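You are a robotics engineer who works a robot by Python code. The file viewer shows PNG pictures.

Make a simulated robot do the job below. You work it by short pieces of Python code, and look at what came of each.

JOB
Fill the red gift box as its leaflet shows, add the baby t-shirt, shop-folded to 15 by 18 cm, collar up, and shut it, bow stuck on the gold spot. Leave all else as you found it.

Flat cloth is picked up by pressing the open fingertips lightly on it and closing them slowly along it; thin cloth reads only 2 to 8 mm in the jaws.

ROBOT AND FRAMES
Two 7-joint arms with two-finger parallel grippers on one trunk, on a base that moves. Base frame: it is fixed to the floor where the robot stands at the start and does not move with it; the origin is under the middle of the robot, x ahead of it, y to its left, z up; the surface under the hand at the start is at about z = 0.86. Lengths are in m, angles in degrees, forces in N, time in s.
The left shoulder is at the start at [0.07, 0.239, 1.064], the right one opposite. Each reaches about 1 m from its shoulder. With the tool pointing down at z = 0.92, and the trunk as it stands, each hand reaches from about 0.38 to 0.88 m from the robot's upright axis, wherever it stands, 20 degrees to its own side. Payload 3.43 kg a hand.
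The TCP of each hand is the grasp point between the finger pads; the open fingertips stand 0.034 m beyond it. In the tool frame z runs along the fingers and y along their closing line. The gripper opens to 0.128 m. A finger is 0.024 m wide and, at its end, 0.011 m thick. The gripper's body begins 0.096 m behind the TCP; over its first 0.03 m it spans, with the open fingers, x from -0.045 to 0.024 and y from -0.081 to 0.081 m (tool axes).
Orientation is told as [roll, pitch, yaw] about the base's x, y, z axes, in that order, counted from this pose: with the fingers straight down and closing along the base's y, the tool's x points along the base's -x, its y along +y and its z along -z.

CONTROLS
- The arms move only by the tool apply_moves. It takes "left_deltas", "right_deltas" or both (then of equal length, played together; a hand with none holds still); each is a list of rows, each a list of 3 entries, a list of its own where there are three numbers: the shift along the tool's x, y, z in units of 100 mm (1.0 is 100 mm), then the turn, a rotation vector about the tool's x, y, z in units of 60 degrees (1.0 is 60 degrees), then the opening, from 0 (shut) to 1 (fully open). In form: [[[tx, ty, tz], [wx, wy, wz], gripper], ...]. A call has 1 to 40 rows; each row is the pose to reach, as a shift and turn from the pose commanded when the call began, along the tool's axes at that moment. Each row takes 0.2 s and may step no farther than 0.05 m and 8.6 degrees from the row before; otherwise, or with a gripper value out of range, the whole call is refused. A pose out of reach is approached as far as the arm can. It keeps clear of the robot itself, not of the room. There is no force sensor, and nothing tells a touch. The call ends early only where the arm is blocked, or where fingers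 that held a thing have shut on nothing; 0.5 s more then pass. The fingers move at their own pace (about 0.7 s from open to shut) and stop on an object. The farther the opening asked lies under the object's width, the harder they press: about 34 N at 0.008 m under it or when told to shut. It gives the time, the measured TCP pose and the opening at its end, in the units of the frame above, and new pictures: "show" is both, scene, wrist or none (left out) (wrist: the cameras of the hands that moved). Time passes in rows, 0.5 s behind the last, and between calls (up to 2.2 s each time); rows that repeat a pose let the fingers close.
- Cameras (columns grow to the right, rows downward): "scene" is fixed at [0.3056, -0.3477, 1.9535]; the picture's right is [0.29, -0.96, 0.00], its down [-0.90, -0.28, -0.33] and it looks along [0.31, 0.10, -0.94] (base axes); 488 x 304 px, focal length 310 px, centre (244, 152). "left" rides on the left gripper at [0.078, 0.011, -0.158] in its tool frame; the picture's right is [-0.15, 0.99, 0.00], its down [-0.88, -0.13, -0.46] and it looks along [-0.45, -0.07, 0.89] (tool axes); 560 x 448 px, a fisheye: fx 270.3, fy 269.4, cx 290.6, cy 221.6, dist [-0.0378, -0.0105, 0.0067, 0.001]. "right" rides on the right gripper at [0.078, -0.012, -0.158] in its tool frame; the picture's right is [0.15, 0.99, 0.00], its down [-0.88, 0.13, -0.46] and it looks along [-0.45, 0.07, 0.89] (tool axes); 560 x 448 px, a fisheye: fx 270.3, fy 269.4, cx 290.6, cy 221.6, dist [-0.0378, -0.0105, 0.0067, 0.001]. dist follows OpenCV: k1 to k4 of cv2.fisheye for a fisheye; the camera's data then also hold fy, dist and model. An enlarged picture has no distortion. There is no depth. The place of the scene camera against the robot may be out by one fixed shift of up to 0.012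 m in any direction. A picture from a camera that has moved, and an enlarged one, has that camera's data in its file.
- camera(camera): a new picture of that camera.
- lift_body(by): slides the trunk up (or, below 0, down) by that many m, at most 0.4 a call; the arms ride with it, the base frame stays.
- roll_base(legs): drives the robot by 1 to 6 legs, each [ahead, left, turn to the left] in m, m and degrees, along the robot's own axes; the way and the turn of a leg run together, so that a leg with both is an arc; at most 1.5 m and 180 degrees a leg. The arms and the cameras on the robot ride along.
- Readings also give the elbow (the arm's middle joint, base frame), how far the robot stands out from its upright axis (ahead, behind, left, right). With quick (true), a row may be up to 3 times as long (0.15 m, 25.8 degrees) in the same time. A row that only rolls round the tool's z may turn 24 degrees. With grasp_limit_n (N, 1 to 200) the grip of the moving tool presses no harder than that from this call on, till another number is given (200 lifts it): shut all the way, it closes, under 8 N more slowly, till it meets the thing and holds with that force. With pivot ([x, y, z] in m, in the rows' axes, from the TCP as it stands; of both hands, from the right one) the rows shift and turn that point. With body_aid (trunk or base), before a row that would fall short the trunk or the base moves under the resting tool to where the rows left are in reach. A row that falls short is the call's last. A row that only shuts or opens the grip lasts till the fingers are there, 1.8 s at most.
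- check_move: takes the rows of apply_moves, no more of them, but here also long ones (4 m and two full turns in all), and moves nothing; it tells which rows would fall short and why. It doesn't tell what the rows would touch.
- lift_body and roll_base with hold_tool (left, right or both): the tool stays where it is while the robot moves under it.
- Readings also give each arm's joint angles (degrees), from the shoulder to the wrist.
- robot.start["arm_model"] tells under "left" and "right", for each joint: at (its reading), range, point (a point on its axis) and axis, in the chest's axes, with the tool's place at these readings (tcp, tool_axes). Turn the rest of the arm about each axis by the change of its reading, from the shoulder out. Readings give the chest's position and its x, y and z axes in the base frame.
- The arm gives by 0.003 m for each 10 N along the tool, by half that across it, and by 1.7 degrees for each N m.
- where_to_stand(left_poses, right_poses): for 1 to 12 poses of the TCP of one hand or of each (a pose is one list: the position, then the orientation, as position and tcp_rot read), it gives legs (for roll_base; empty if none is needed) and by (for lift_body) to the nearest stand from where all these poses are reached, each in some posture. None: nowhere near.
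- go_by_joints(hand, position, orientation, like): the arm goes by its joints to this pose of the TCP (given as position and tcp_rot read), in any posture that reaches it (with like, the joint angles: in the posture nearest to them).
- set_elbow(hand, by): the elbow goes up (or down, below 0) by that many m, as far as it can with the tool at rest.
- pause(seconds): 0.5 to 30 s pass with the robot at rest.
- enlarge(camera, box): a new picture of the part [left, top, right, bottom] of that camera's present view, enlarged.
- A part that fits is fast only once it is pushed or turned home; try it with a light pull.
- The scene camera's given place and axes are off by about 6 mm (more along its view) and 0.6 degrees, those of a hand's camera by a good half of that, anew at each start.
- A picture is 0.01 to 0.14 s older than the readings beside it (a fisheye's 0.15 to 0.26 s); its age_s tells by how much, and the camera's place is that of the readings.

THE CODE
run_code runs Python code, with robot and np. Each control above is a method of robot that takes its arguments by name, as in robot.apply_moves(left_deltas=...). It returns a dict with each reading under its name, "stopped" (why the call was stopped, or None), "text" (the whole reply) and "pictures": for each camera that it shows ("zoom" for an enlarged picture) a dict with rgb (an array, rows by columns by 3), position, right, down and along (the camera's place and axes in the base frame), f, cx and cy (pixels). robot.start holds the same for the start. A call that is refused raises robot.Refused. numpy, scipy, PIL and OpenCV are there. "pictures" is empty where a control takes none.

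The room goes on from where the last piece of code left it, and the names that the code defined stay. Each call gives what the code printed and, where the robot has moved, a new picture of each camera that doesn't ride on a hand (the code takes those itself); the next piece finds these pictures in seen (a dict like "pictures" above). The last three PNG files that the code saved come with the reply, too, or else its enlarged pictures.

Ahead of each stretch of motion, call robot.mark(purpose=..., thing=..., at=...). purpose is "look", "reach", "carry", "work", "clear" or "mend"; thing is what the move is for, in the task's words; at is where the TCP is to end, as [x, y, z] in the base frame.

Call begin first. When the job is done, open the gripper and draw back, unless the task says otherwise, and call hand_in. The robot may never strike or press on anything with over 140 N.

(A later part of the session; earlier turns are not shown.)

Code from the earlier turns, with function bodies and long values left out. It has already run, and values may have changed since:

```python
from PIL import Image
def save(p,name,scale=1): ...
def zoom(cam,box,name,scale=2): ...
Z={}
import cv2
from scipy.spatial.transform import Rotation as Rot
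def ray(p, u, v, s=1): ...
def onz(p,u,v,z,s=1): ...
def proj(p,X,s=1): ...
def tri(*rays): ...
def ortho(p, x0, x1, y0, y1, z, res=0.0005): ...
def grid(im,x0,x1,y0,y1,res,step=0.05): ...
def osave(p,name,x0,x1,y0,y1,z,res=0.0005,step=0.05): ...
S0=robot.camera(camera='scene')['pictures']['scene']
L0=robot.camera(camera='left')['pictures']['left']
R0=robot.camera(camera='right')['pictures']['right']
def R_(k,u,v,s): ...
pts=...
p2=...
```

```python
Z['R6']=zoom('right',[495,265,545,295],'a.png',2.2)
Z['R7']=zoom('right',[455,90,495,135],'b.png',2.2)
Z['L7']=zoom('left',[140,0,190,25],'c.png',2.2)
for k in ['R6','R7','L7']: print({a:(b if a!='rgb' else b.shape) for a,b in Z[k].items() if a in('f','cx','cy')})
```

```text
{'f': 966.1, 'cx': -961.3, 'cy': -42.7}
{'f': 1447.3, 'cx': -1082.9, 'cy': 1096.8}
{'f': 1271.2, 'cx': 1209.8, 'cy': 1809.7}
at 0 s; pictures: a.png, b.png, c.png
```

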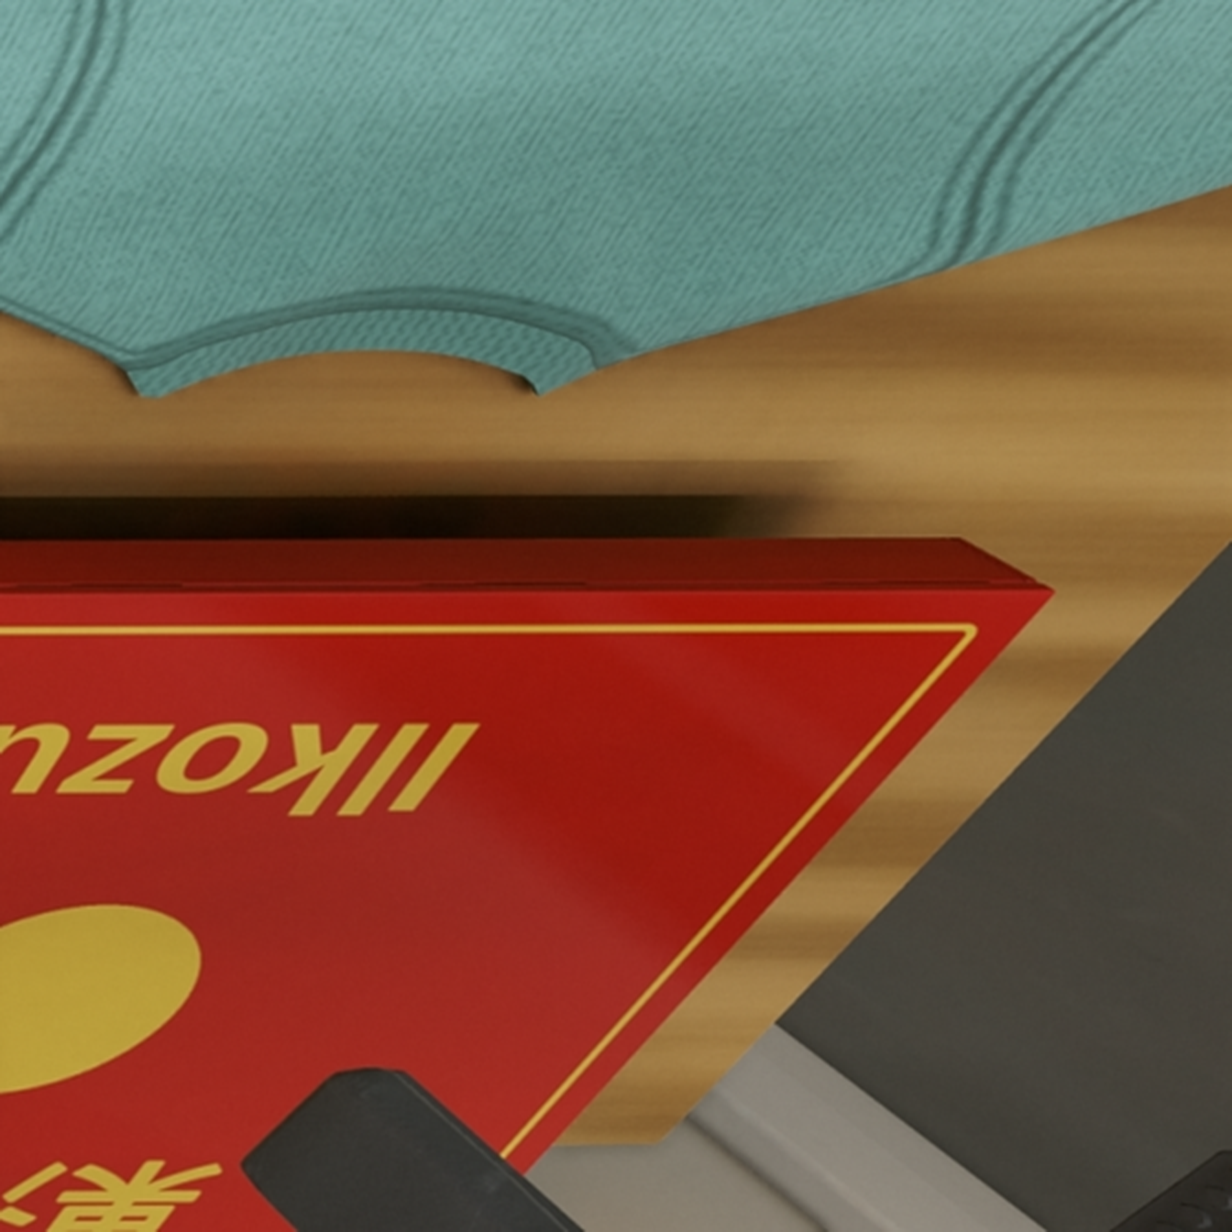

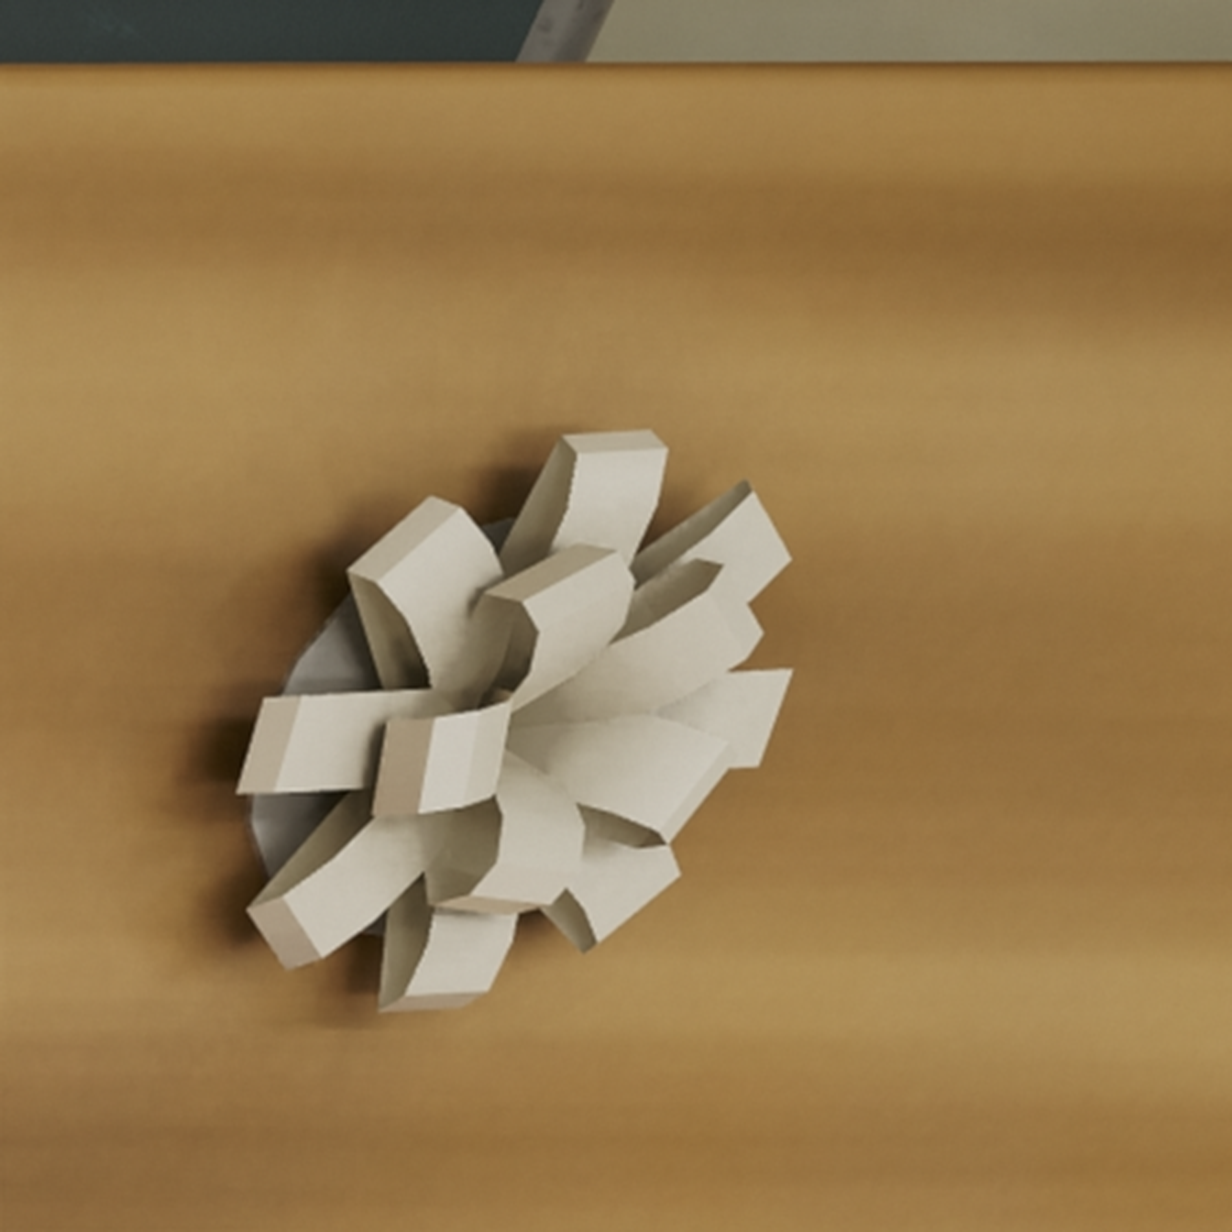

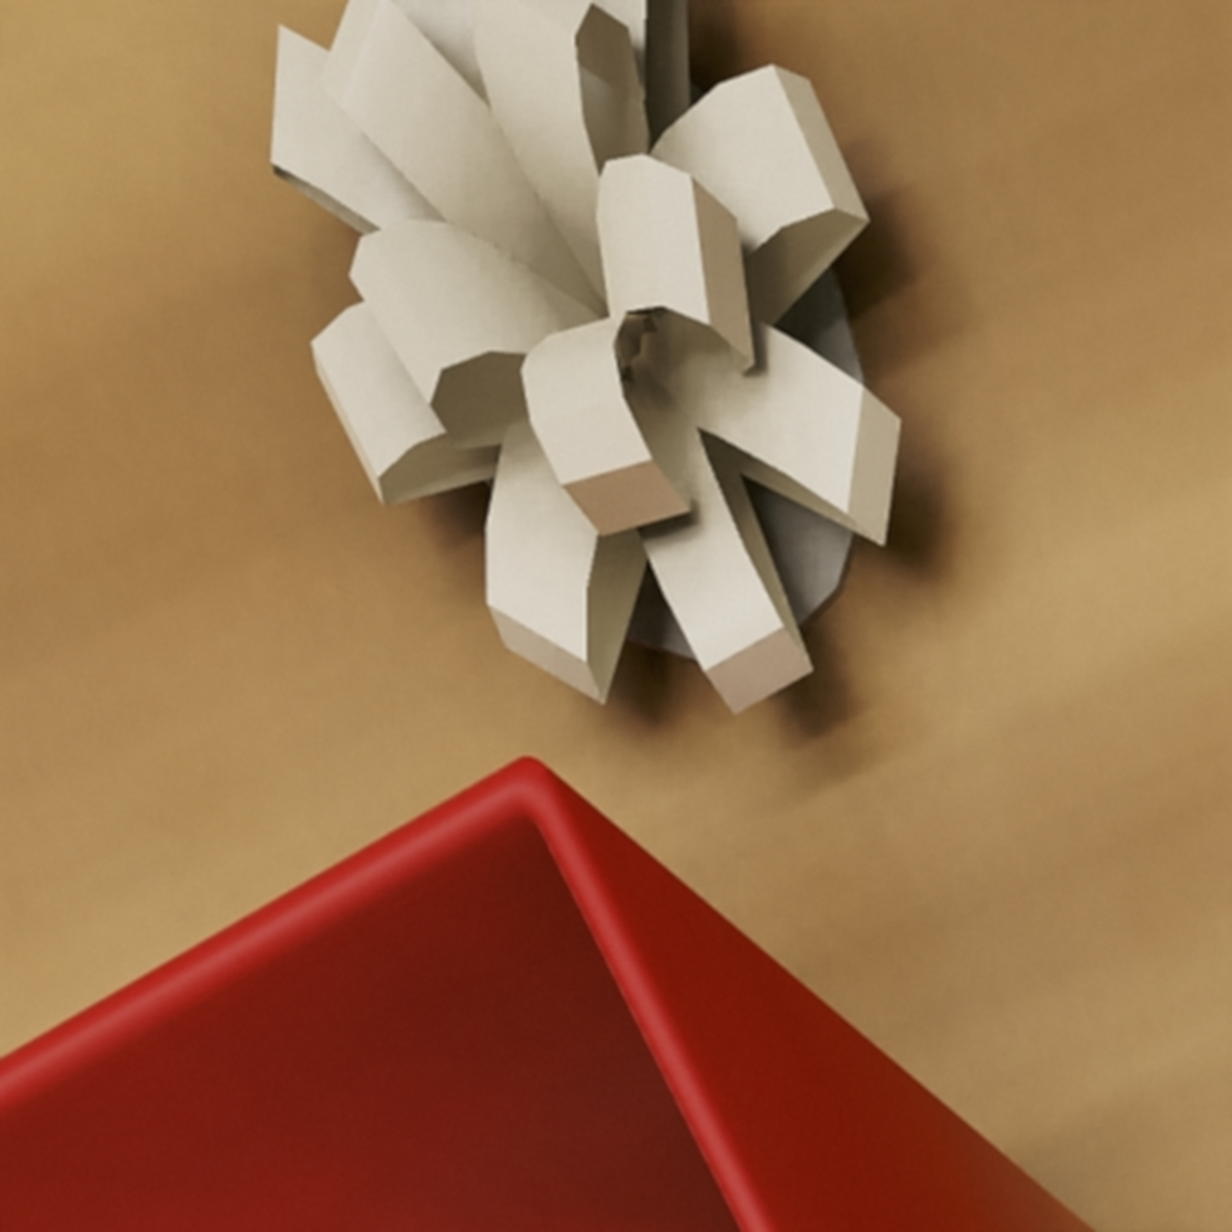

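```python
import time
R_DOWN=np.array([[-1,0,0],[0,1,0],[0,0,-1.]])
def rpy2R(rpy): return Rot.from_euler('xyz',rpy,degrees=True).as_matrix()@R_DOWN
def R2rpy(R): return Rot.from_matrix(R@R_DOWN.T).as_euler('xyz',degrees=True)
def pose_of(r,h): return np.array(r[h+'_position'],float),rpy2R(r[h+'_tcp_rot'])
def draw(p,segs,name=None,s=2.2,col=(255,0,255),im=None):
    if im is None:
        im=np.array(Image.fromarray(np.asarray(p['rgb']).astype(np.uint8)).resize((int(p['rgb'].shape[1]*s),int(p['rgb'].shape[0]*s)),Image.LANCZOS))
    for seg in segs:
        seg=np.array(seg,float)
        if seg.ndim==1:
            u,v=proj(p,seg,s)[0]; cv2.circle(im,(int(round(u*16)),int(round(v*16))),48,col,1,cv2.LINE_AA,4); continue
        P=np.concatenate([np.linspace(seg[i],seg[i+1],12) for i in range(len(seg)-1)])
        uv=np.clip(proj(p,P,s),-1e4,1e4)
        cv2.polylines(im,[np.round(uv*16).astype(np.int32)],False,col,1,cv2.LINE_AA,4)
    if name: Image.fromarray(im).save(name)
    return im
def finger_segs(P,R,w):
    out=[]
    for sg in (-1,1):
        q=np.array([[.012,sg*w/2,-0.04],[.012,sg*w/2,.034],[-.012,sg*w/2,.034],[-.012,sg*w/2,-0.04]])
        out.append(P+q@R.T)
        q=np.array([[.012,sg*w/2,.034],[.012,sg*(w/2+.011),.034],[-.012,sg*(w/2+.011),.034],[-.012,sg*w/2,.034]])
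        out.append(P+q@R.T)
    return out
PL,RL=pose_of(robot.start,'left');PR,RR=pose_of(robot.start,'right')
Z['Lf']=robot.enlarge(camera='left',box=[175,150,425,290])['pictures']['zoom']
Z['Rf']=robot.enlarge(camera='right',box=[165,150,415,290])['pictures']['zoom']
draw(Z['Lf'],finger_segs(PL,RL,.128),'a.png');draw(Z['Rf'],finger_segs(PR,RR,.128),'b.png')
draw(Z['s_lid2'],finger_segs(PL,RL,.128),'c.png',2.8)
for h,c,(P,R) in (('L',L0,(PL,RL)),('R',R0,(PR,RR))):
    print(h,R.T@(c['position']-P),R.T@c['right'],R.T@c['down'],R.T@c['along'])
```

```text
L [ 0.0775  0.011  -0.1592] [-0.1476  0.989  -0.001 ] [-0.8801 -0.1318 -0.4562] [-0.4513 -0.0665  0.8899]
R [ 0.0782 -0.0121 -0.1584] [ 0.1457  0.9893 -0.0007] [-0.8804  0.1293 -0.4563] [-0.4515  0.0671  0.8897]
at 0 s; pictures: a.png, b.png, c.png
```

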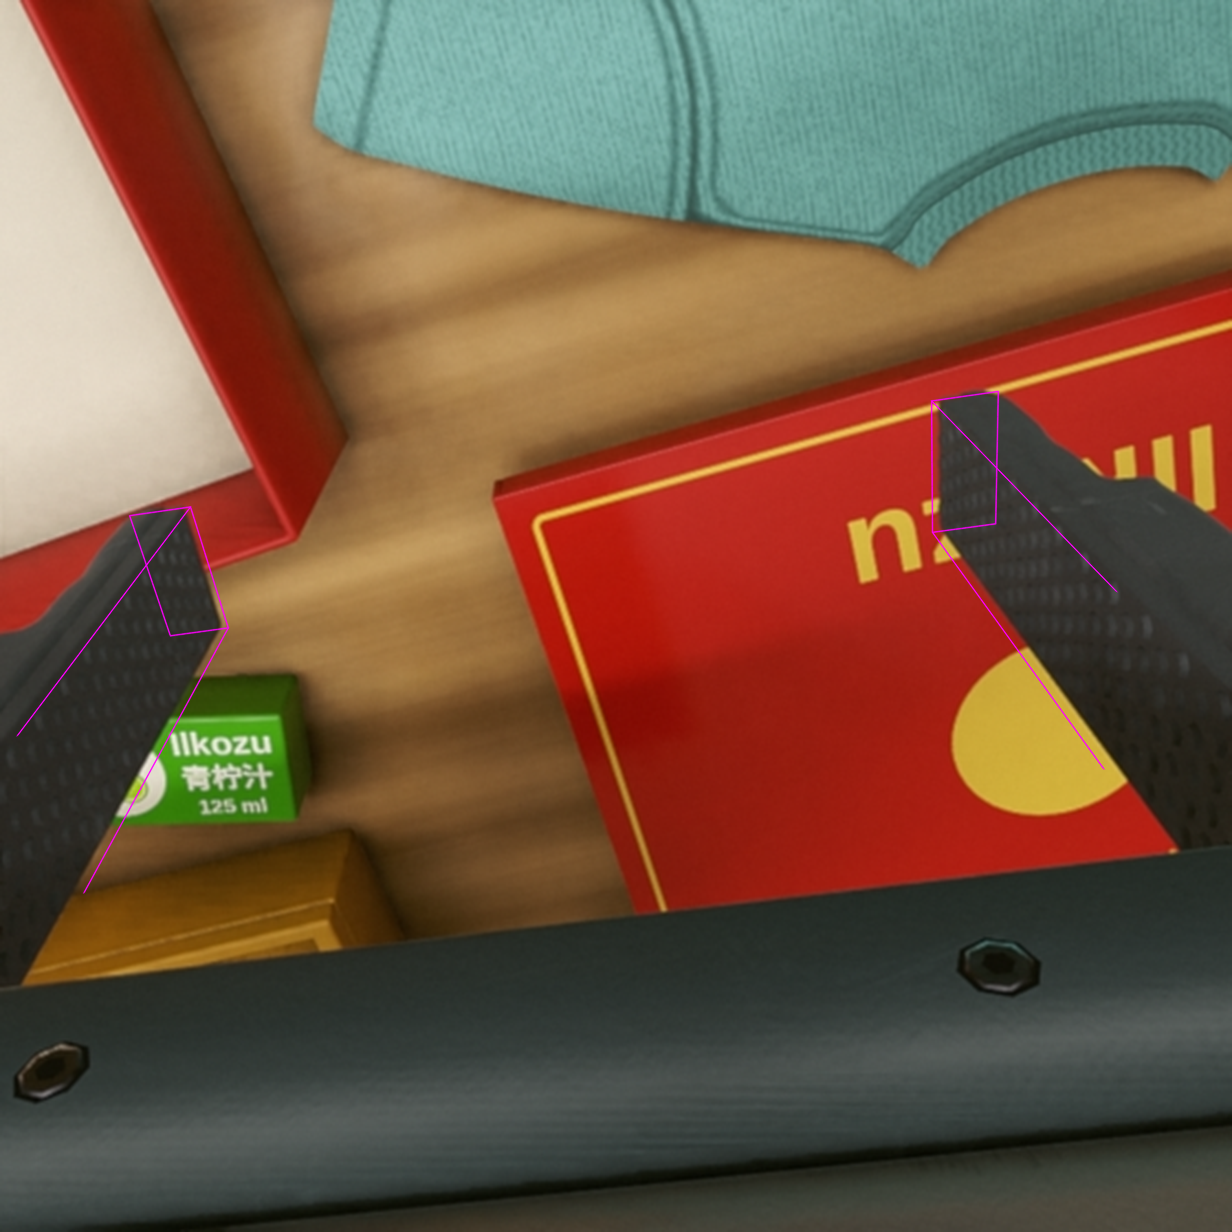

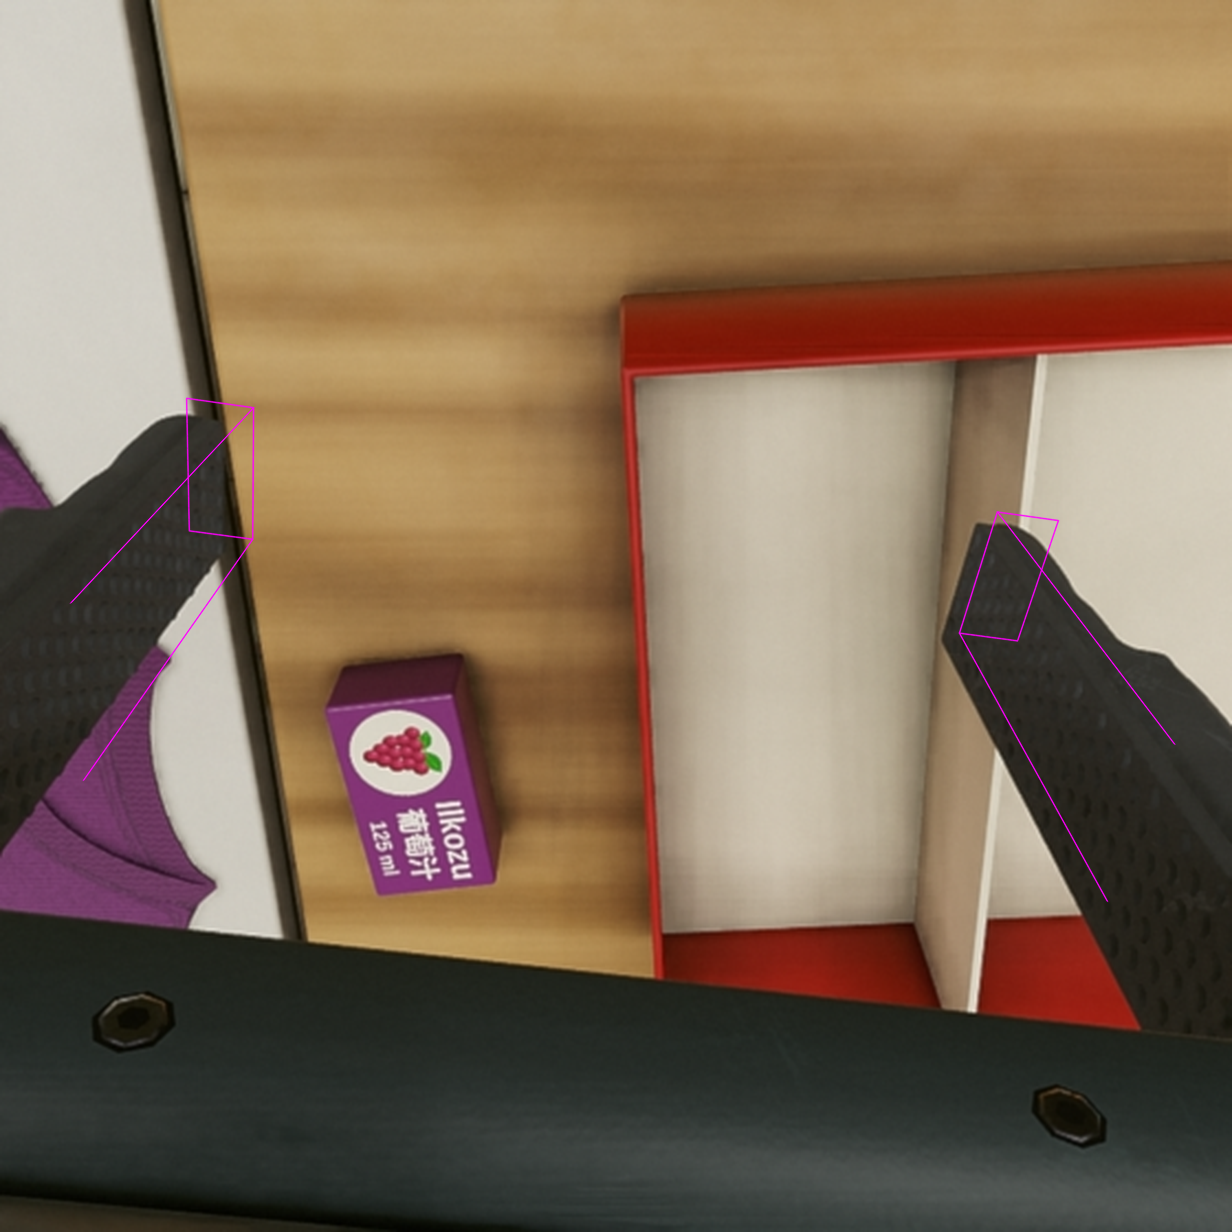

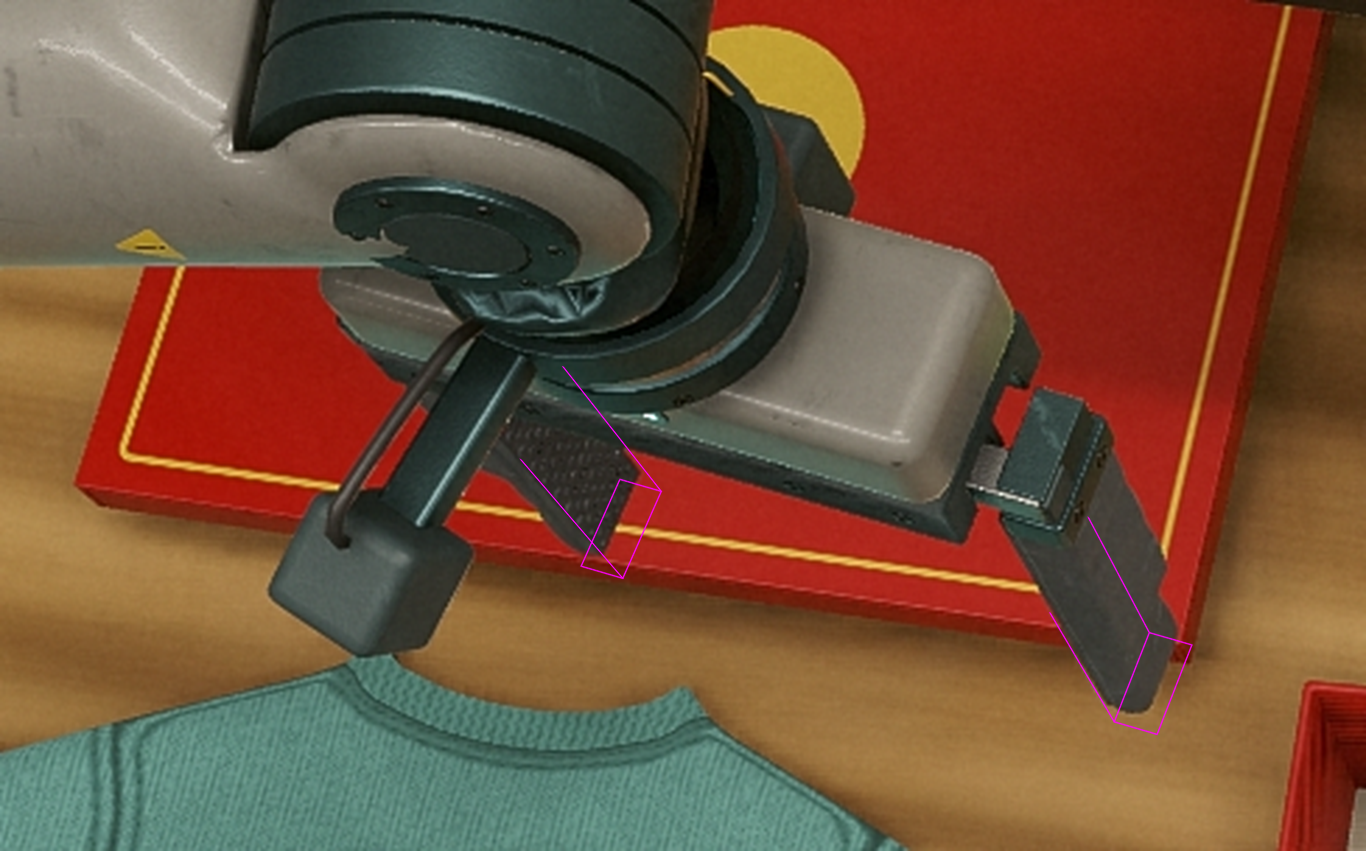

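```python
RAW={'scene':S0,'left':L0,'right':R0}
def patch(cam,X,raw=None,half=8,out=300):
    # zoom centred at the projection of X, resampled to a small pinhole patch looking straight at X
    raw=raw or RAW[cam]
    u,v=proj(raw,X)[0]
    H,W=raw['rgb'].shape[:2]
    hw=40 if cam=='scene' else 30; hh=25 if cam=='scene' else 30
    box=[int(np.clip(u-hw,0,W-2*hw)),int(np.clip(v-hh,0,H-2*hh))]; box+= [box[0]+2*hw,box[1]+2*hh]
    z=robot.enlarge(camera=cam,box=box)['pictures']['zoom']
    return recentre(z,X,half/raw['f'],out)
def recentre(z,X,halfang,out):
    a=np.array(X,float)-z['position']; a/=np.linalg.norm(a)
    r=np.cross(z['down'],a); r/=np.linalg.norm(r); d=np.cross(a,r)
    f=out/2/halfang; c=(out-1)/2
    uu,vv=np.meshgrid(np.arange(out),np.arange(out))
    D=a+((uu-c)/f)[...,None]*r+((vv-c)/f)[...,None]*d
    uv=proj(z,z['position']+D.reshape(-1,3)).astype(np.float32)
    im=cv2.remap(np.asarray(z['rgb']).astype(np.uint8),uv[:,0].reshape(out,out),uv[:,1].reshape(out,out),cv2.INTER_CUBIC)
    return dict(rgb=im,position=z['position'],right=r,down=d,along=a,f=f,cx=c,cy=c)
def montage(ps,name,cols=4,labels=None,gamma=1.0):
    n=ps[0]['rgb'].shape[0]; rows=(len(ps)+cols-1)//cols
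    M=np.zeros((rows*n,cols*n,3),np.uint8)
    for i,p in enumerate(ps):
        im=(255*(p['rgb']/255.)**gamma).astype(np.uint8).copy()
        cv2.rectangle(im,(0,0),(n-1,n-1),(255,255,255),1)
        cv2.putText(im,str(i)+(' '+labels[i] if labels else ''),(4,14),cv2.FONT_HERSHEY_SIMPLEX,0.45,(0,255,255),1)
        M[(i//cols)*n:(i//cols+1)*n,(i%cols)*n:(i%cols+1)*n]=im
    Image.fromarray(M).save(name)
def mray(ps,U,V,cols=4):
    n=ps[0]['rgb'].shape[0]; i=int(V//n)*cols+int(U//n)
    return ray(ps[i],U%n,V%n)
M1=[]
for cam,(P,R) in (('left',(PL,RL)),('right',(PR,RR))):
    for sg in (-1,1):
        M1.append(patch(cam,P+R@np.array([0,sg*.064,.034]),half=26,out=600))
montage(M1,'a.png',2,gamma=0.55)
M2=[patch('scene',PL+RL@np.array([0,sg*.064,.034]),half=9,out=600) for sg in (-1,1)]+[patch('right',PL+RL@np.array([0,sg*.064,.034]),half=12,out=600) for sg in (-1,1)]
montage(M2,'b.png',2,gamma=0.55)
```

```text
at 0 s; pictures: a.png, b.png
```

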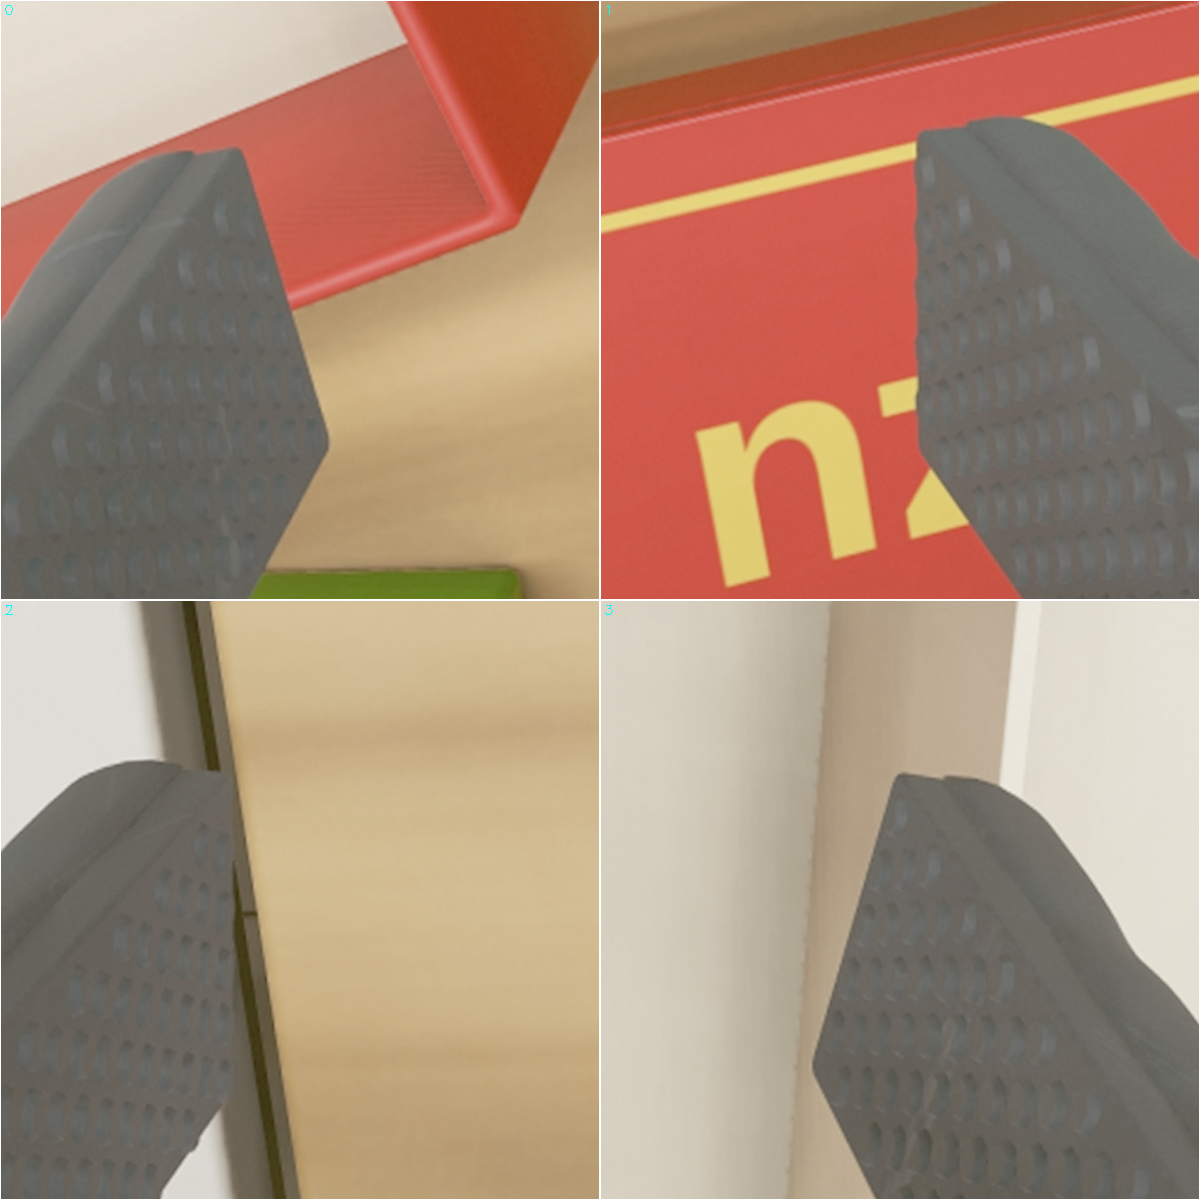

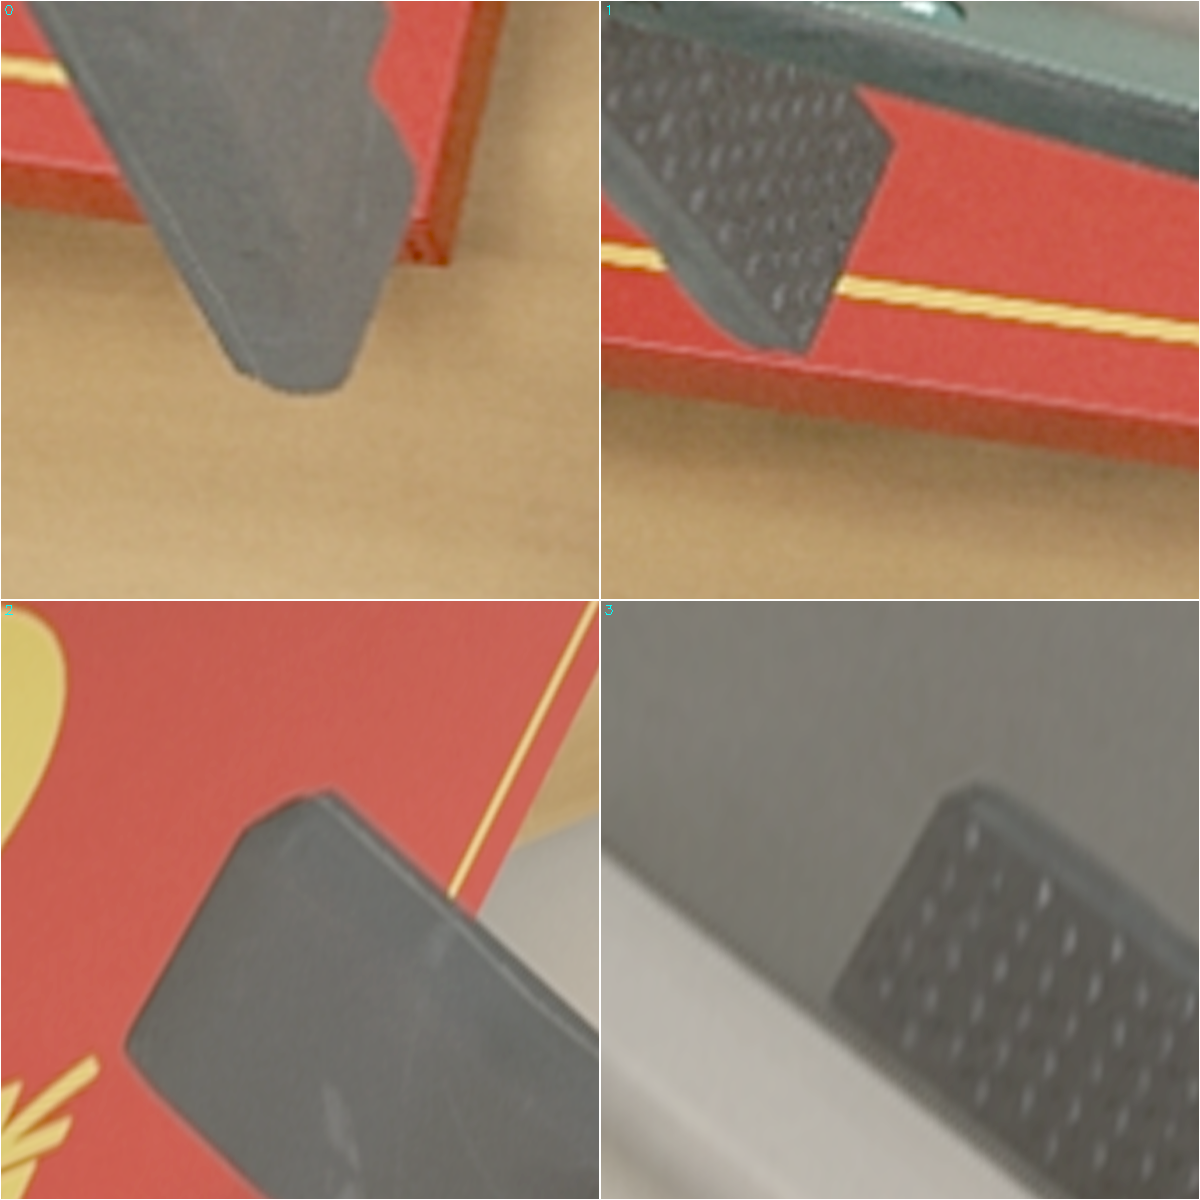

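```python
est={k:tri(*v)[0] for k,v in {**pts,**p2}.items()}
est['hem left']=onz(Z['shirt'],256,665,0.86,2.8)+[0,-0.004,0]
est['collar left']=tri(ray(Z['L6'],507,299,2.2),ray(Z['R6'],540,396,2.2))[0]
est['table NL']=onz(Z['shirt'],37,701,0.857,2.8)
est['table NR']=onz(Z['L1'],18,553,0.857,2.2)
est['div far top'][2]=0.94
L=[('box near-left top','slr'),('box near-right top','lr'),('box far-left top','sl'),('box far-right top','sl'),('div near top','slr'),('div far top','slr'),
('floor far-left','sr'),('floor far-right','sr'),('hem right','slr'),('collar right','slr'),('collar left','lr'),('lid near-left top','slr'),('lid near-right top','sl'),
('table NR','lr'),('table far-left','slr'),('sleeve L top','sl'),('sleeve R top','sl'),('purple near-right','sr'),('purple far-left','sr')]
CN={'s':'scene','l':'left','r':'right'}
M3=[];lab=[]
for k,cs in L:
    for c in cs:
        M3.append(patch(CN[c],est[k],half=7 if c=='s' else 10,out=300)); lab.append(c+' '+k)
montage(M3[:16],'a.png',4,lab[:16],0.7);montage(M3[16:32],'b.png',4,lab[16:32],0.7);montage(M3[32:],'c.png',4,lab[32:],0.7)
print(len(M3))
```

```text
45
at 0 s; pictures: a.png, b.png, c.png
```

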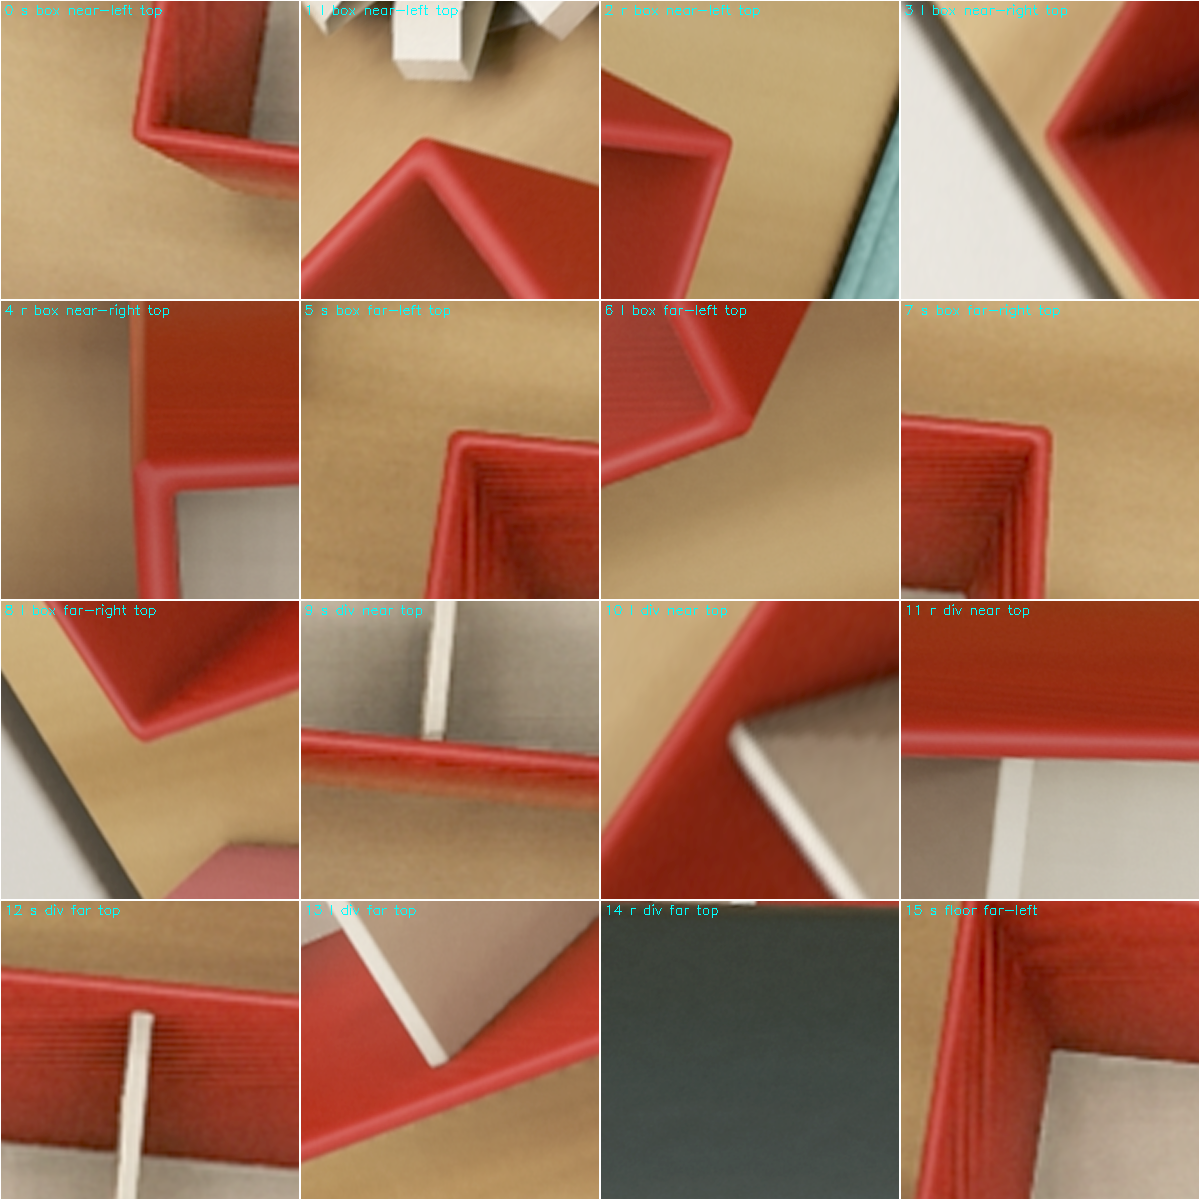

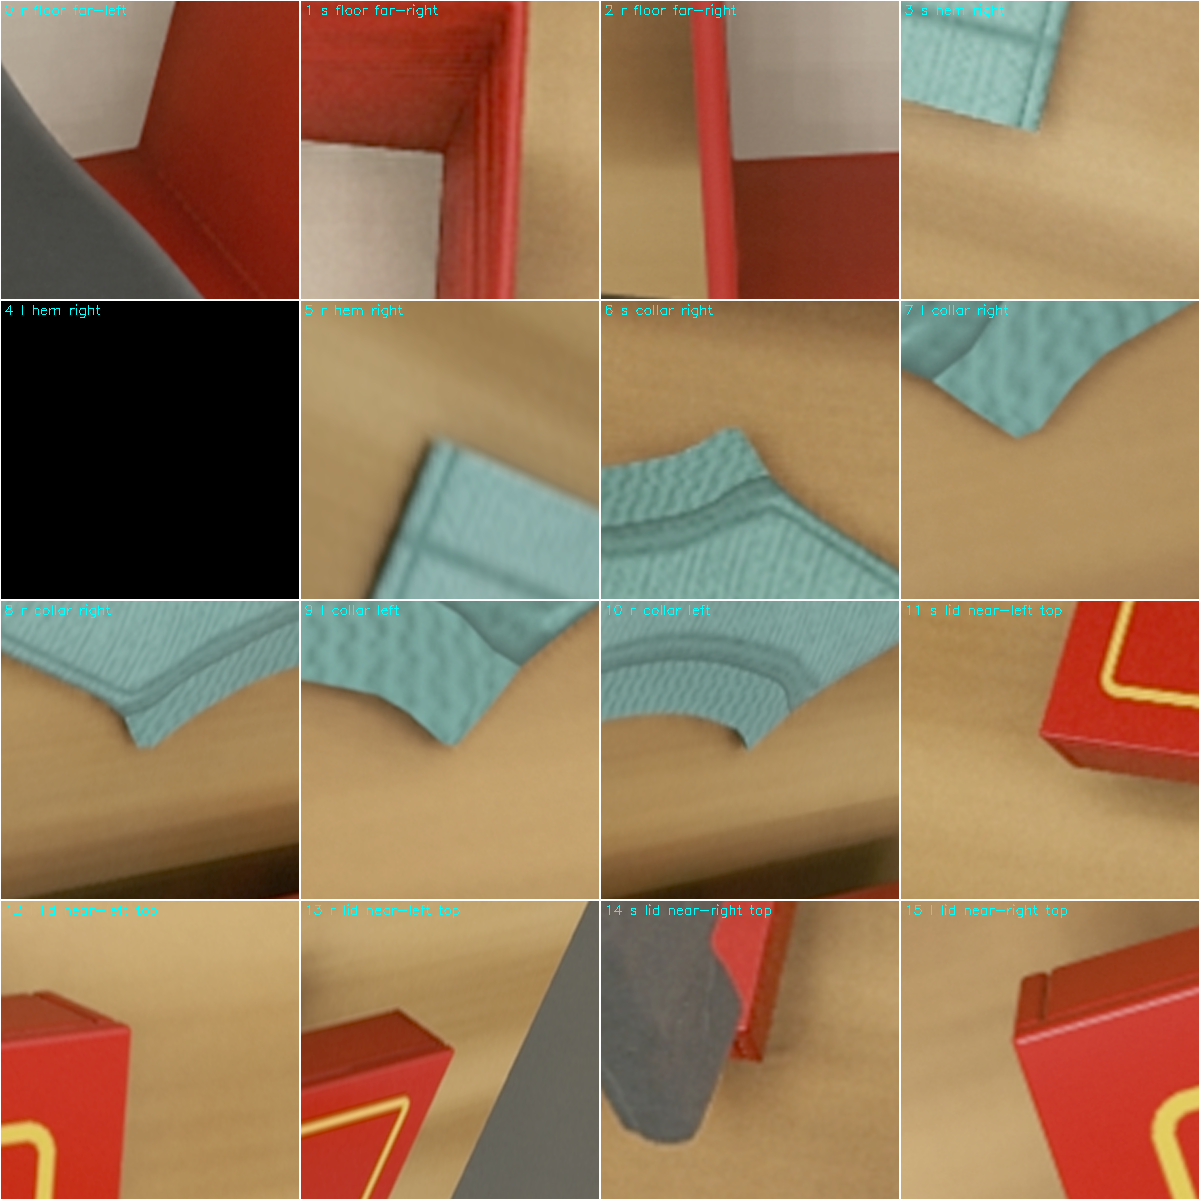

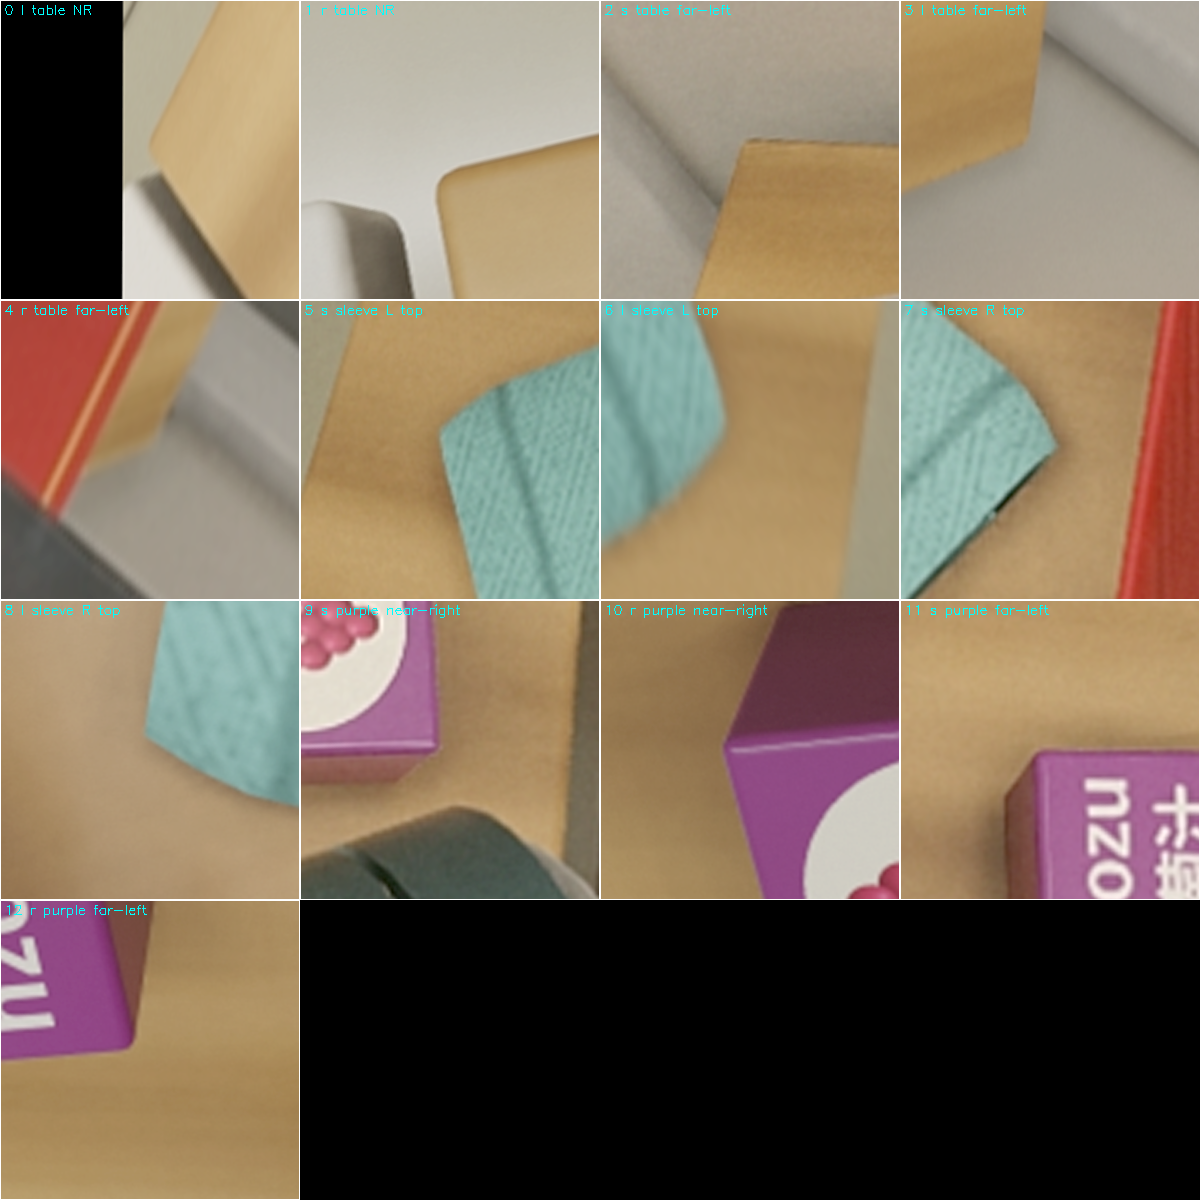

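```python
from scipy.optimize import least_squares
def Rc_of(p): 
    M=np.stack([p['right'],p['down'],p['along']],1); u,_,vt=np.linalg.svd(M); return u@vt
def ob(cam,rayv,raw=None,sig=0.0008):
    raw=raw or RAW[cam]; return (cam,rayv[0],Rc_of(raw),rayv[1],sig)
A,B,C=M3[:16],M3[16:32],M3[32:]
s_=lambda M,u,v,c=4,sig=0.0005: ob('scene',mray(M,u,v,c),sig=sig)
l_=lambda M,u,v,c=4,sig=0.0008: ob('left',mray(M,u,v,c),sig=sig)
r_=lambda M,u,v,c=4,sig=0.0008: ob('right',mray(M,u,v,c),sig=sig)
OBS={
'bNL':[s_(A,143,130),l_(A,425,158),r_(A,720,146)],
'bNR':[l_(A,1055,136),r_(A,153,473)],
'bFL':[s_(A,462,442),l_(A,731,418)],
'bFR':[s_(A,1040,439),l_(A,146,730)],
'dF':[s_(A,142,1014),l_(A,439,1063)],
'flFL':[s_(A,1052,1049),r_(B,138,147)],
'hemR':[s_(B,1036,132),r_(B,433,436),ob('left',R_('L1',846,213,2.2),sig=0.002)],
'colR':[s_(B,738,427),l_(B,1017,438),r_(B,137,748)],
'colR2':[s_(B,768,474),l_(B,933,381),r_(B,125,715)],
'colL':[l_(B,451,747),r_(B,749,750)],
'colL2':[l_(B,521,666),r_(B,790,710)],
'lidNL':[s_(B,1040,734),l_(B,130,1029),r_(B,454,1050)],
'lidNLb':[s_(B,1076,765),l_(B,48,991),r_(B,398,1009)],
'lidNLg':[s_(B,1109,690),l_(B,44,1134),r_(B,406,1101)],
'lidNRb':[s_(B,763,1061),l_(B,1022,977)],
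'tFL':[s_(C,746,139,sig=.001),l_(C,1027,143,sig=.002),r_(C,155,439,sig=.002)],
'tNR':[l_(C,148,150,sig=.003),r_(C,438,174,sig=.003)],
'slL':[s_(C,439,435),l_(C,726,425,sig=.0015)],
'slR':[s_(C,1058,447),l_(C,145,735)],
'puNR':[s_(C,438,749),r_(C,725,745)],
'puFL':[s_(C,1036,751),r_(C,133,1047)],
'leafBL':[ob('scene',R_('lid',862,227,2.8),sig=.001),ob('right',R_('R3',825,724,2.2),sig=.0015)],
'leafBR':[ob('scene',R_('right',770,78,2.8),sig=.001),ob('left',R_('L5',79,714,2.2),sig=.0015)],
}
# fingertip corners: (hand pose, tool point, obs)
tp=lambda sx,sy: np.array([sx*.012,sy*.064,.034])
FIX=[(PL,RL,(1,-1),l_(M1,241,147,2)),(PL,RL,(-1,-1),l_(M1,331,446,2)),(PL,RL,(1,1),l_(M1,917,131,2)),(PL,RL,(-1,1),l_(M1,918,449,2)),
(PR,RR,(1,-1),r_(M1,233,772,2,.0015)),(PR,RR,(-1,-1),r_(M1,232,1091,2,.0015)),(PR,RR,(1,1),r_(M1,898,772,2)),(PR,RR,(-1,1),r_(M1,811,1067,2)),
(PL,RL,(1,1),s_(M2,807,357,2)),(PL,RL,(-1,1),s_(M2,897,143,2)),(PL,RL,(1,-1),s_(M2,238,372,2,.001)),(PL,RL,(1,-1),r_(M2,331,789,2,.0015))]
CAL={c:np.zeros(6) for c in CN.values()}
def true_ray(o,cal):
    cam,O,Rc,d,sig=o; e=cal[cam]
    return O+Rc@e[:3], Rc@Rot.from_rotvec(e[3:]).apply(Rc.T@d)
def BA(OBS,FIX,same=(),zfix=()):
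    keys=list(OBS); X0=np.array([tri(*[true_ray(o,CAL) for o in OBS[k]])[0] for k in keys])
    def unpack(x):
        cal={'scene':x[0:6],'left':x[6:12],'right':x[12:18]}; return cal,x[18:21],x[21:].reshape(-1,3)
    def res(x):
        cal,ft,X=unpack(x); r=[]
        r+=list(cal['scene'][:3]/0.009)+list(cal['scene'][3:]/np.radians(.6))
        for c in('left','right'): r+=list(cal[c][:3]/0.003)+list(cal[c][3:]/np.radians(.35))
        r+=list(ft/0.0005)
        for k,Xk in zip(keys,X):
            for o in OBS[k]:
                O,d=true_ray(o,cal); v=Xk-O; r+=list(np.cross(v/np.linalg.norm(v),d)/o[4])
        for P,R,(sx,sy),o in FIX:
            Xk=P+R@np.array([sx*(.012+ft[0]),sy*(.064+ft[1]),.034+ft[2]]); O,d=true_ray(o,cal); v=Xk-O; n=np.linalg.norm(v)
            r+=list(np.cross(v/n,d)/np.hypot(o[4],0.0003/n))
        for grp,sg in same:
            zs=np.array([X[keys.index(k)][2] for k in grp]); r+=list((zs-zs.mean())/sg)
        for k,z,sg in zfix: r.append((X[keys.index(k)][2]-z)/sg)
        return np.array(r)
    x0=np.concatenate([CAL['scene'],CAL['left'],CAL['right'],np.zeros(3),X0.ravel()])
    s=least_squares(res,x0,loss='soft_l1',x_scale=0.001)
    cal,ft,X=unpack(s.x)
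    cov=np.linalg.inv(s.jac.T@s.jac); sd=np.sqrt(np.diag(cov))
    print('cost',s.cost,'ft',ft)
    for i,c in enumerate(('scene','left','right')): print(c,cal[c][:3]*1000,np.degrees(cal[c][3:]),'sd',sd[6*i:6*i+3]*1000,np.degrees(sd[6*i+3:6*i+6]))
    for i,(k,Xk) in enumerate(zip(keys,X)):
        print(k,Xk,'sd',np.round(sd[21+3*i:24+3*i]*1000,1),[round(1000*float(np.linalg.norm(np.cross(Xk-true_ray(o,cal)[0],true_ray(o,cal)[1]))),1) for o in OBS[k]])
    return cal,dict(zip(keys,X))
SAME=[(('bNL','bNR','bFL','bFR'),0.0004),(('tFL','tNR'),0.002),(('puNR','puFL'),0.0005),(('leafBL','leafBR'),0.001)]
CAL,XB=BA(OBS,FIX,SAME)
```

```text
cost 6.996367044537619 ft [-0.0002  0.0008 -0.    ]
scene [-2.3102 -2.2399  6.8935] [-0.3853  0.2209 -0.005 ] sd [2.6988 3.1423 1.6509] [0.1817 0.1468 0.0746]
left [0.0369 0.0883 0.8567] [-0.0203 -0.0504  0.0574] sd [0.4273 0.5964 0.9691] [0.1425 0.0965 0.0627]
right [ 4.3982 -2.4936 -0.4827] [-0.1779 -0.0987  0.2657] sd [0.4953 0.7129 1.0344] [0.1738 0.1118 0.0801]
bNL [ 0.3369 -0.1399  0.9488] sd [0.5 0.4 1. ] [0.2, 0.1, 0.2]
bNR [ 0.3976 -0.4465  0.9486] sd [0.7 0.4 1.1] [0.1, 0.0]
bFL [ 0.5964 -0.0884  0.9486] sd [0.6 0.3 1.1] [0.3, 0.1]
bFR [ 0.6574 -0.3944  0.9486] sd [0.8 0.8 1.1] [0.2, 0.1]
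dF [ 0.6346 -0.2882  0.9421] sd [0.7 0.7 1.3] [0.0, 0.0]
flFL [ 0.5952 -0.0896  0.8646] sd [0.9 0.9 1.7] [0.0, 0.0]
hemR [ 0.2273 -0.03    0.8607] sd [0.8 0.8 1.7] [0.1, 0.1, 1.1]
colR [0.5682 0.1083 0.8623] sd [0.8 0.8 1.6] [0.3, 0.1, 0.3]
colR2 [0.5615 0.0995 0.8627] sd [0.7 0.8 1.6] [0.1, 0.1, 0.2]
colL [0.5547 0.1991 0.8634] sd [0.8 1.4 2. ] [0.0, 0.1]
colL2 [0.5457 0.2071 0.8628] sd [0.8 1.4 2. ] [0.1, 0.2]
lidNL [0.5642 0.2829 0.9033] sd [0.9 2.  2.2] [0.2, 0.1, 0.1]
lidNLb [0.564  0.2826 0.8874] sd [0.9 2.  2.2] [0.2, 0.1, 0.1]
lidNLg [0.5764 0.2731 0.9038] sd [0.9 2.  2.2] [0.5, 0.2, 0.1]
lidNRb [ 0.6109 -0.0367  0.8856] sd [0.9 0.4 1.9] [0.3, 0.1]
tFL [0.8083 0.4389 0.86  ] sd [2.8 3.9 3.2] [0.4, 0.3, 1.5]
tNR [ 0.2746 -0.6003  0.8598] sd [1.6 2.1 3.2] [0.8, 0.2]
slL [0.434  0.3554 0.8638] sd [0.9 3.  3.8] [0.1, 0.2]
slR [ 0.498  -0.0742  0.8632] sd [0.7 0.4 1.8] [0.1, 0.0]
puNR [ 0.5478 -0.5321  0.8901] sd [1.1 0.7 2.1] [0.2, 0.1]
puFL [ 0.6172 -0.4651  0.8902] sd [1.3 0.6 2. ] [0.1, 0.0]
leafBL [ 0.6807 -0.0209  1.1964] sd [1.2 1.2 1.2] [0.5, 0.5]
leafBR [ 0.741  -0.4363  1.1964] sd [1.1 1.2 1.3] [0.1, 0.0]
at 0 s; pictures: none, as the robot has not moved
```

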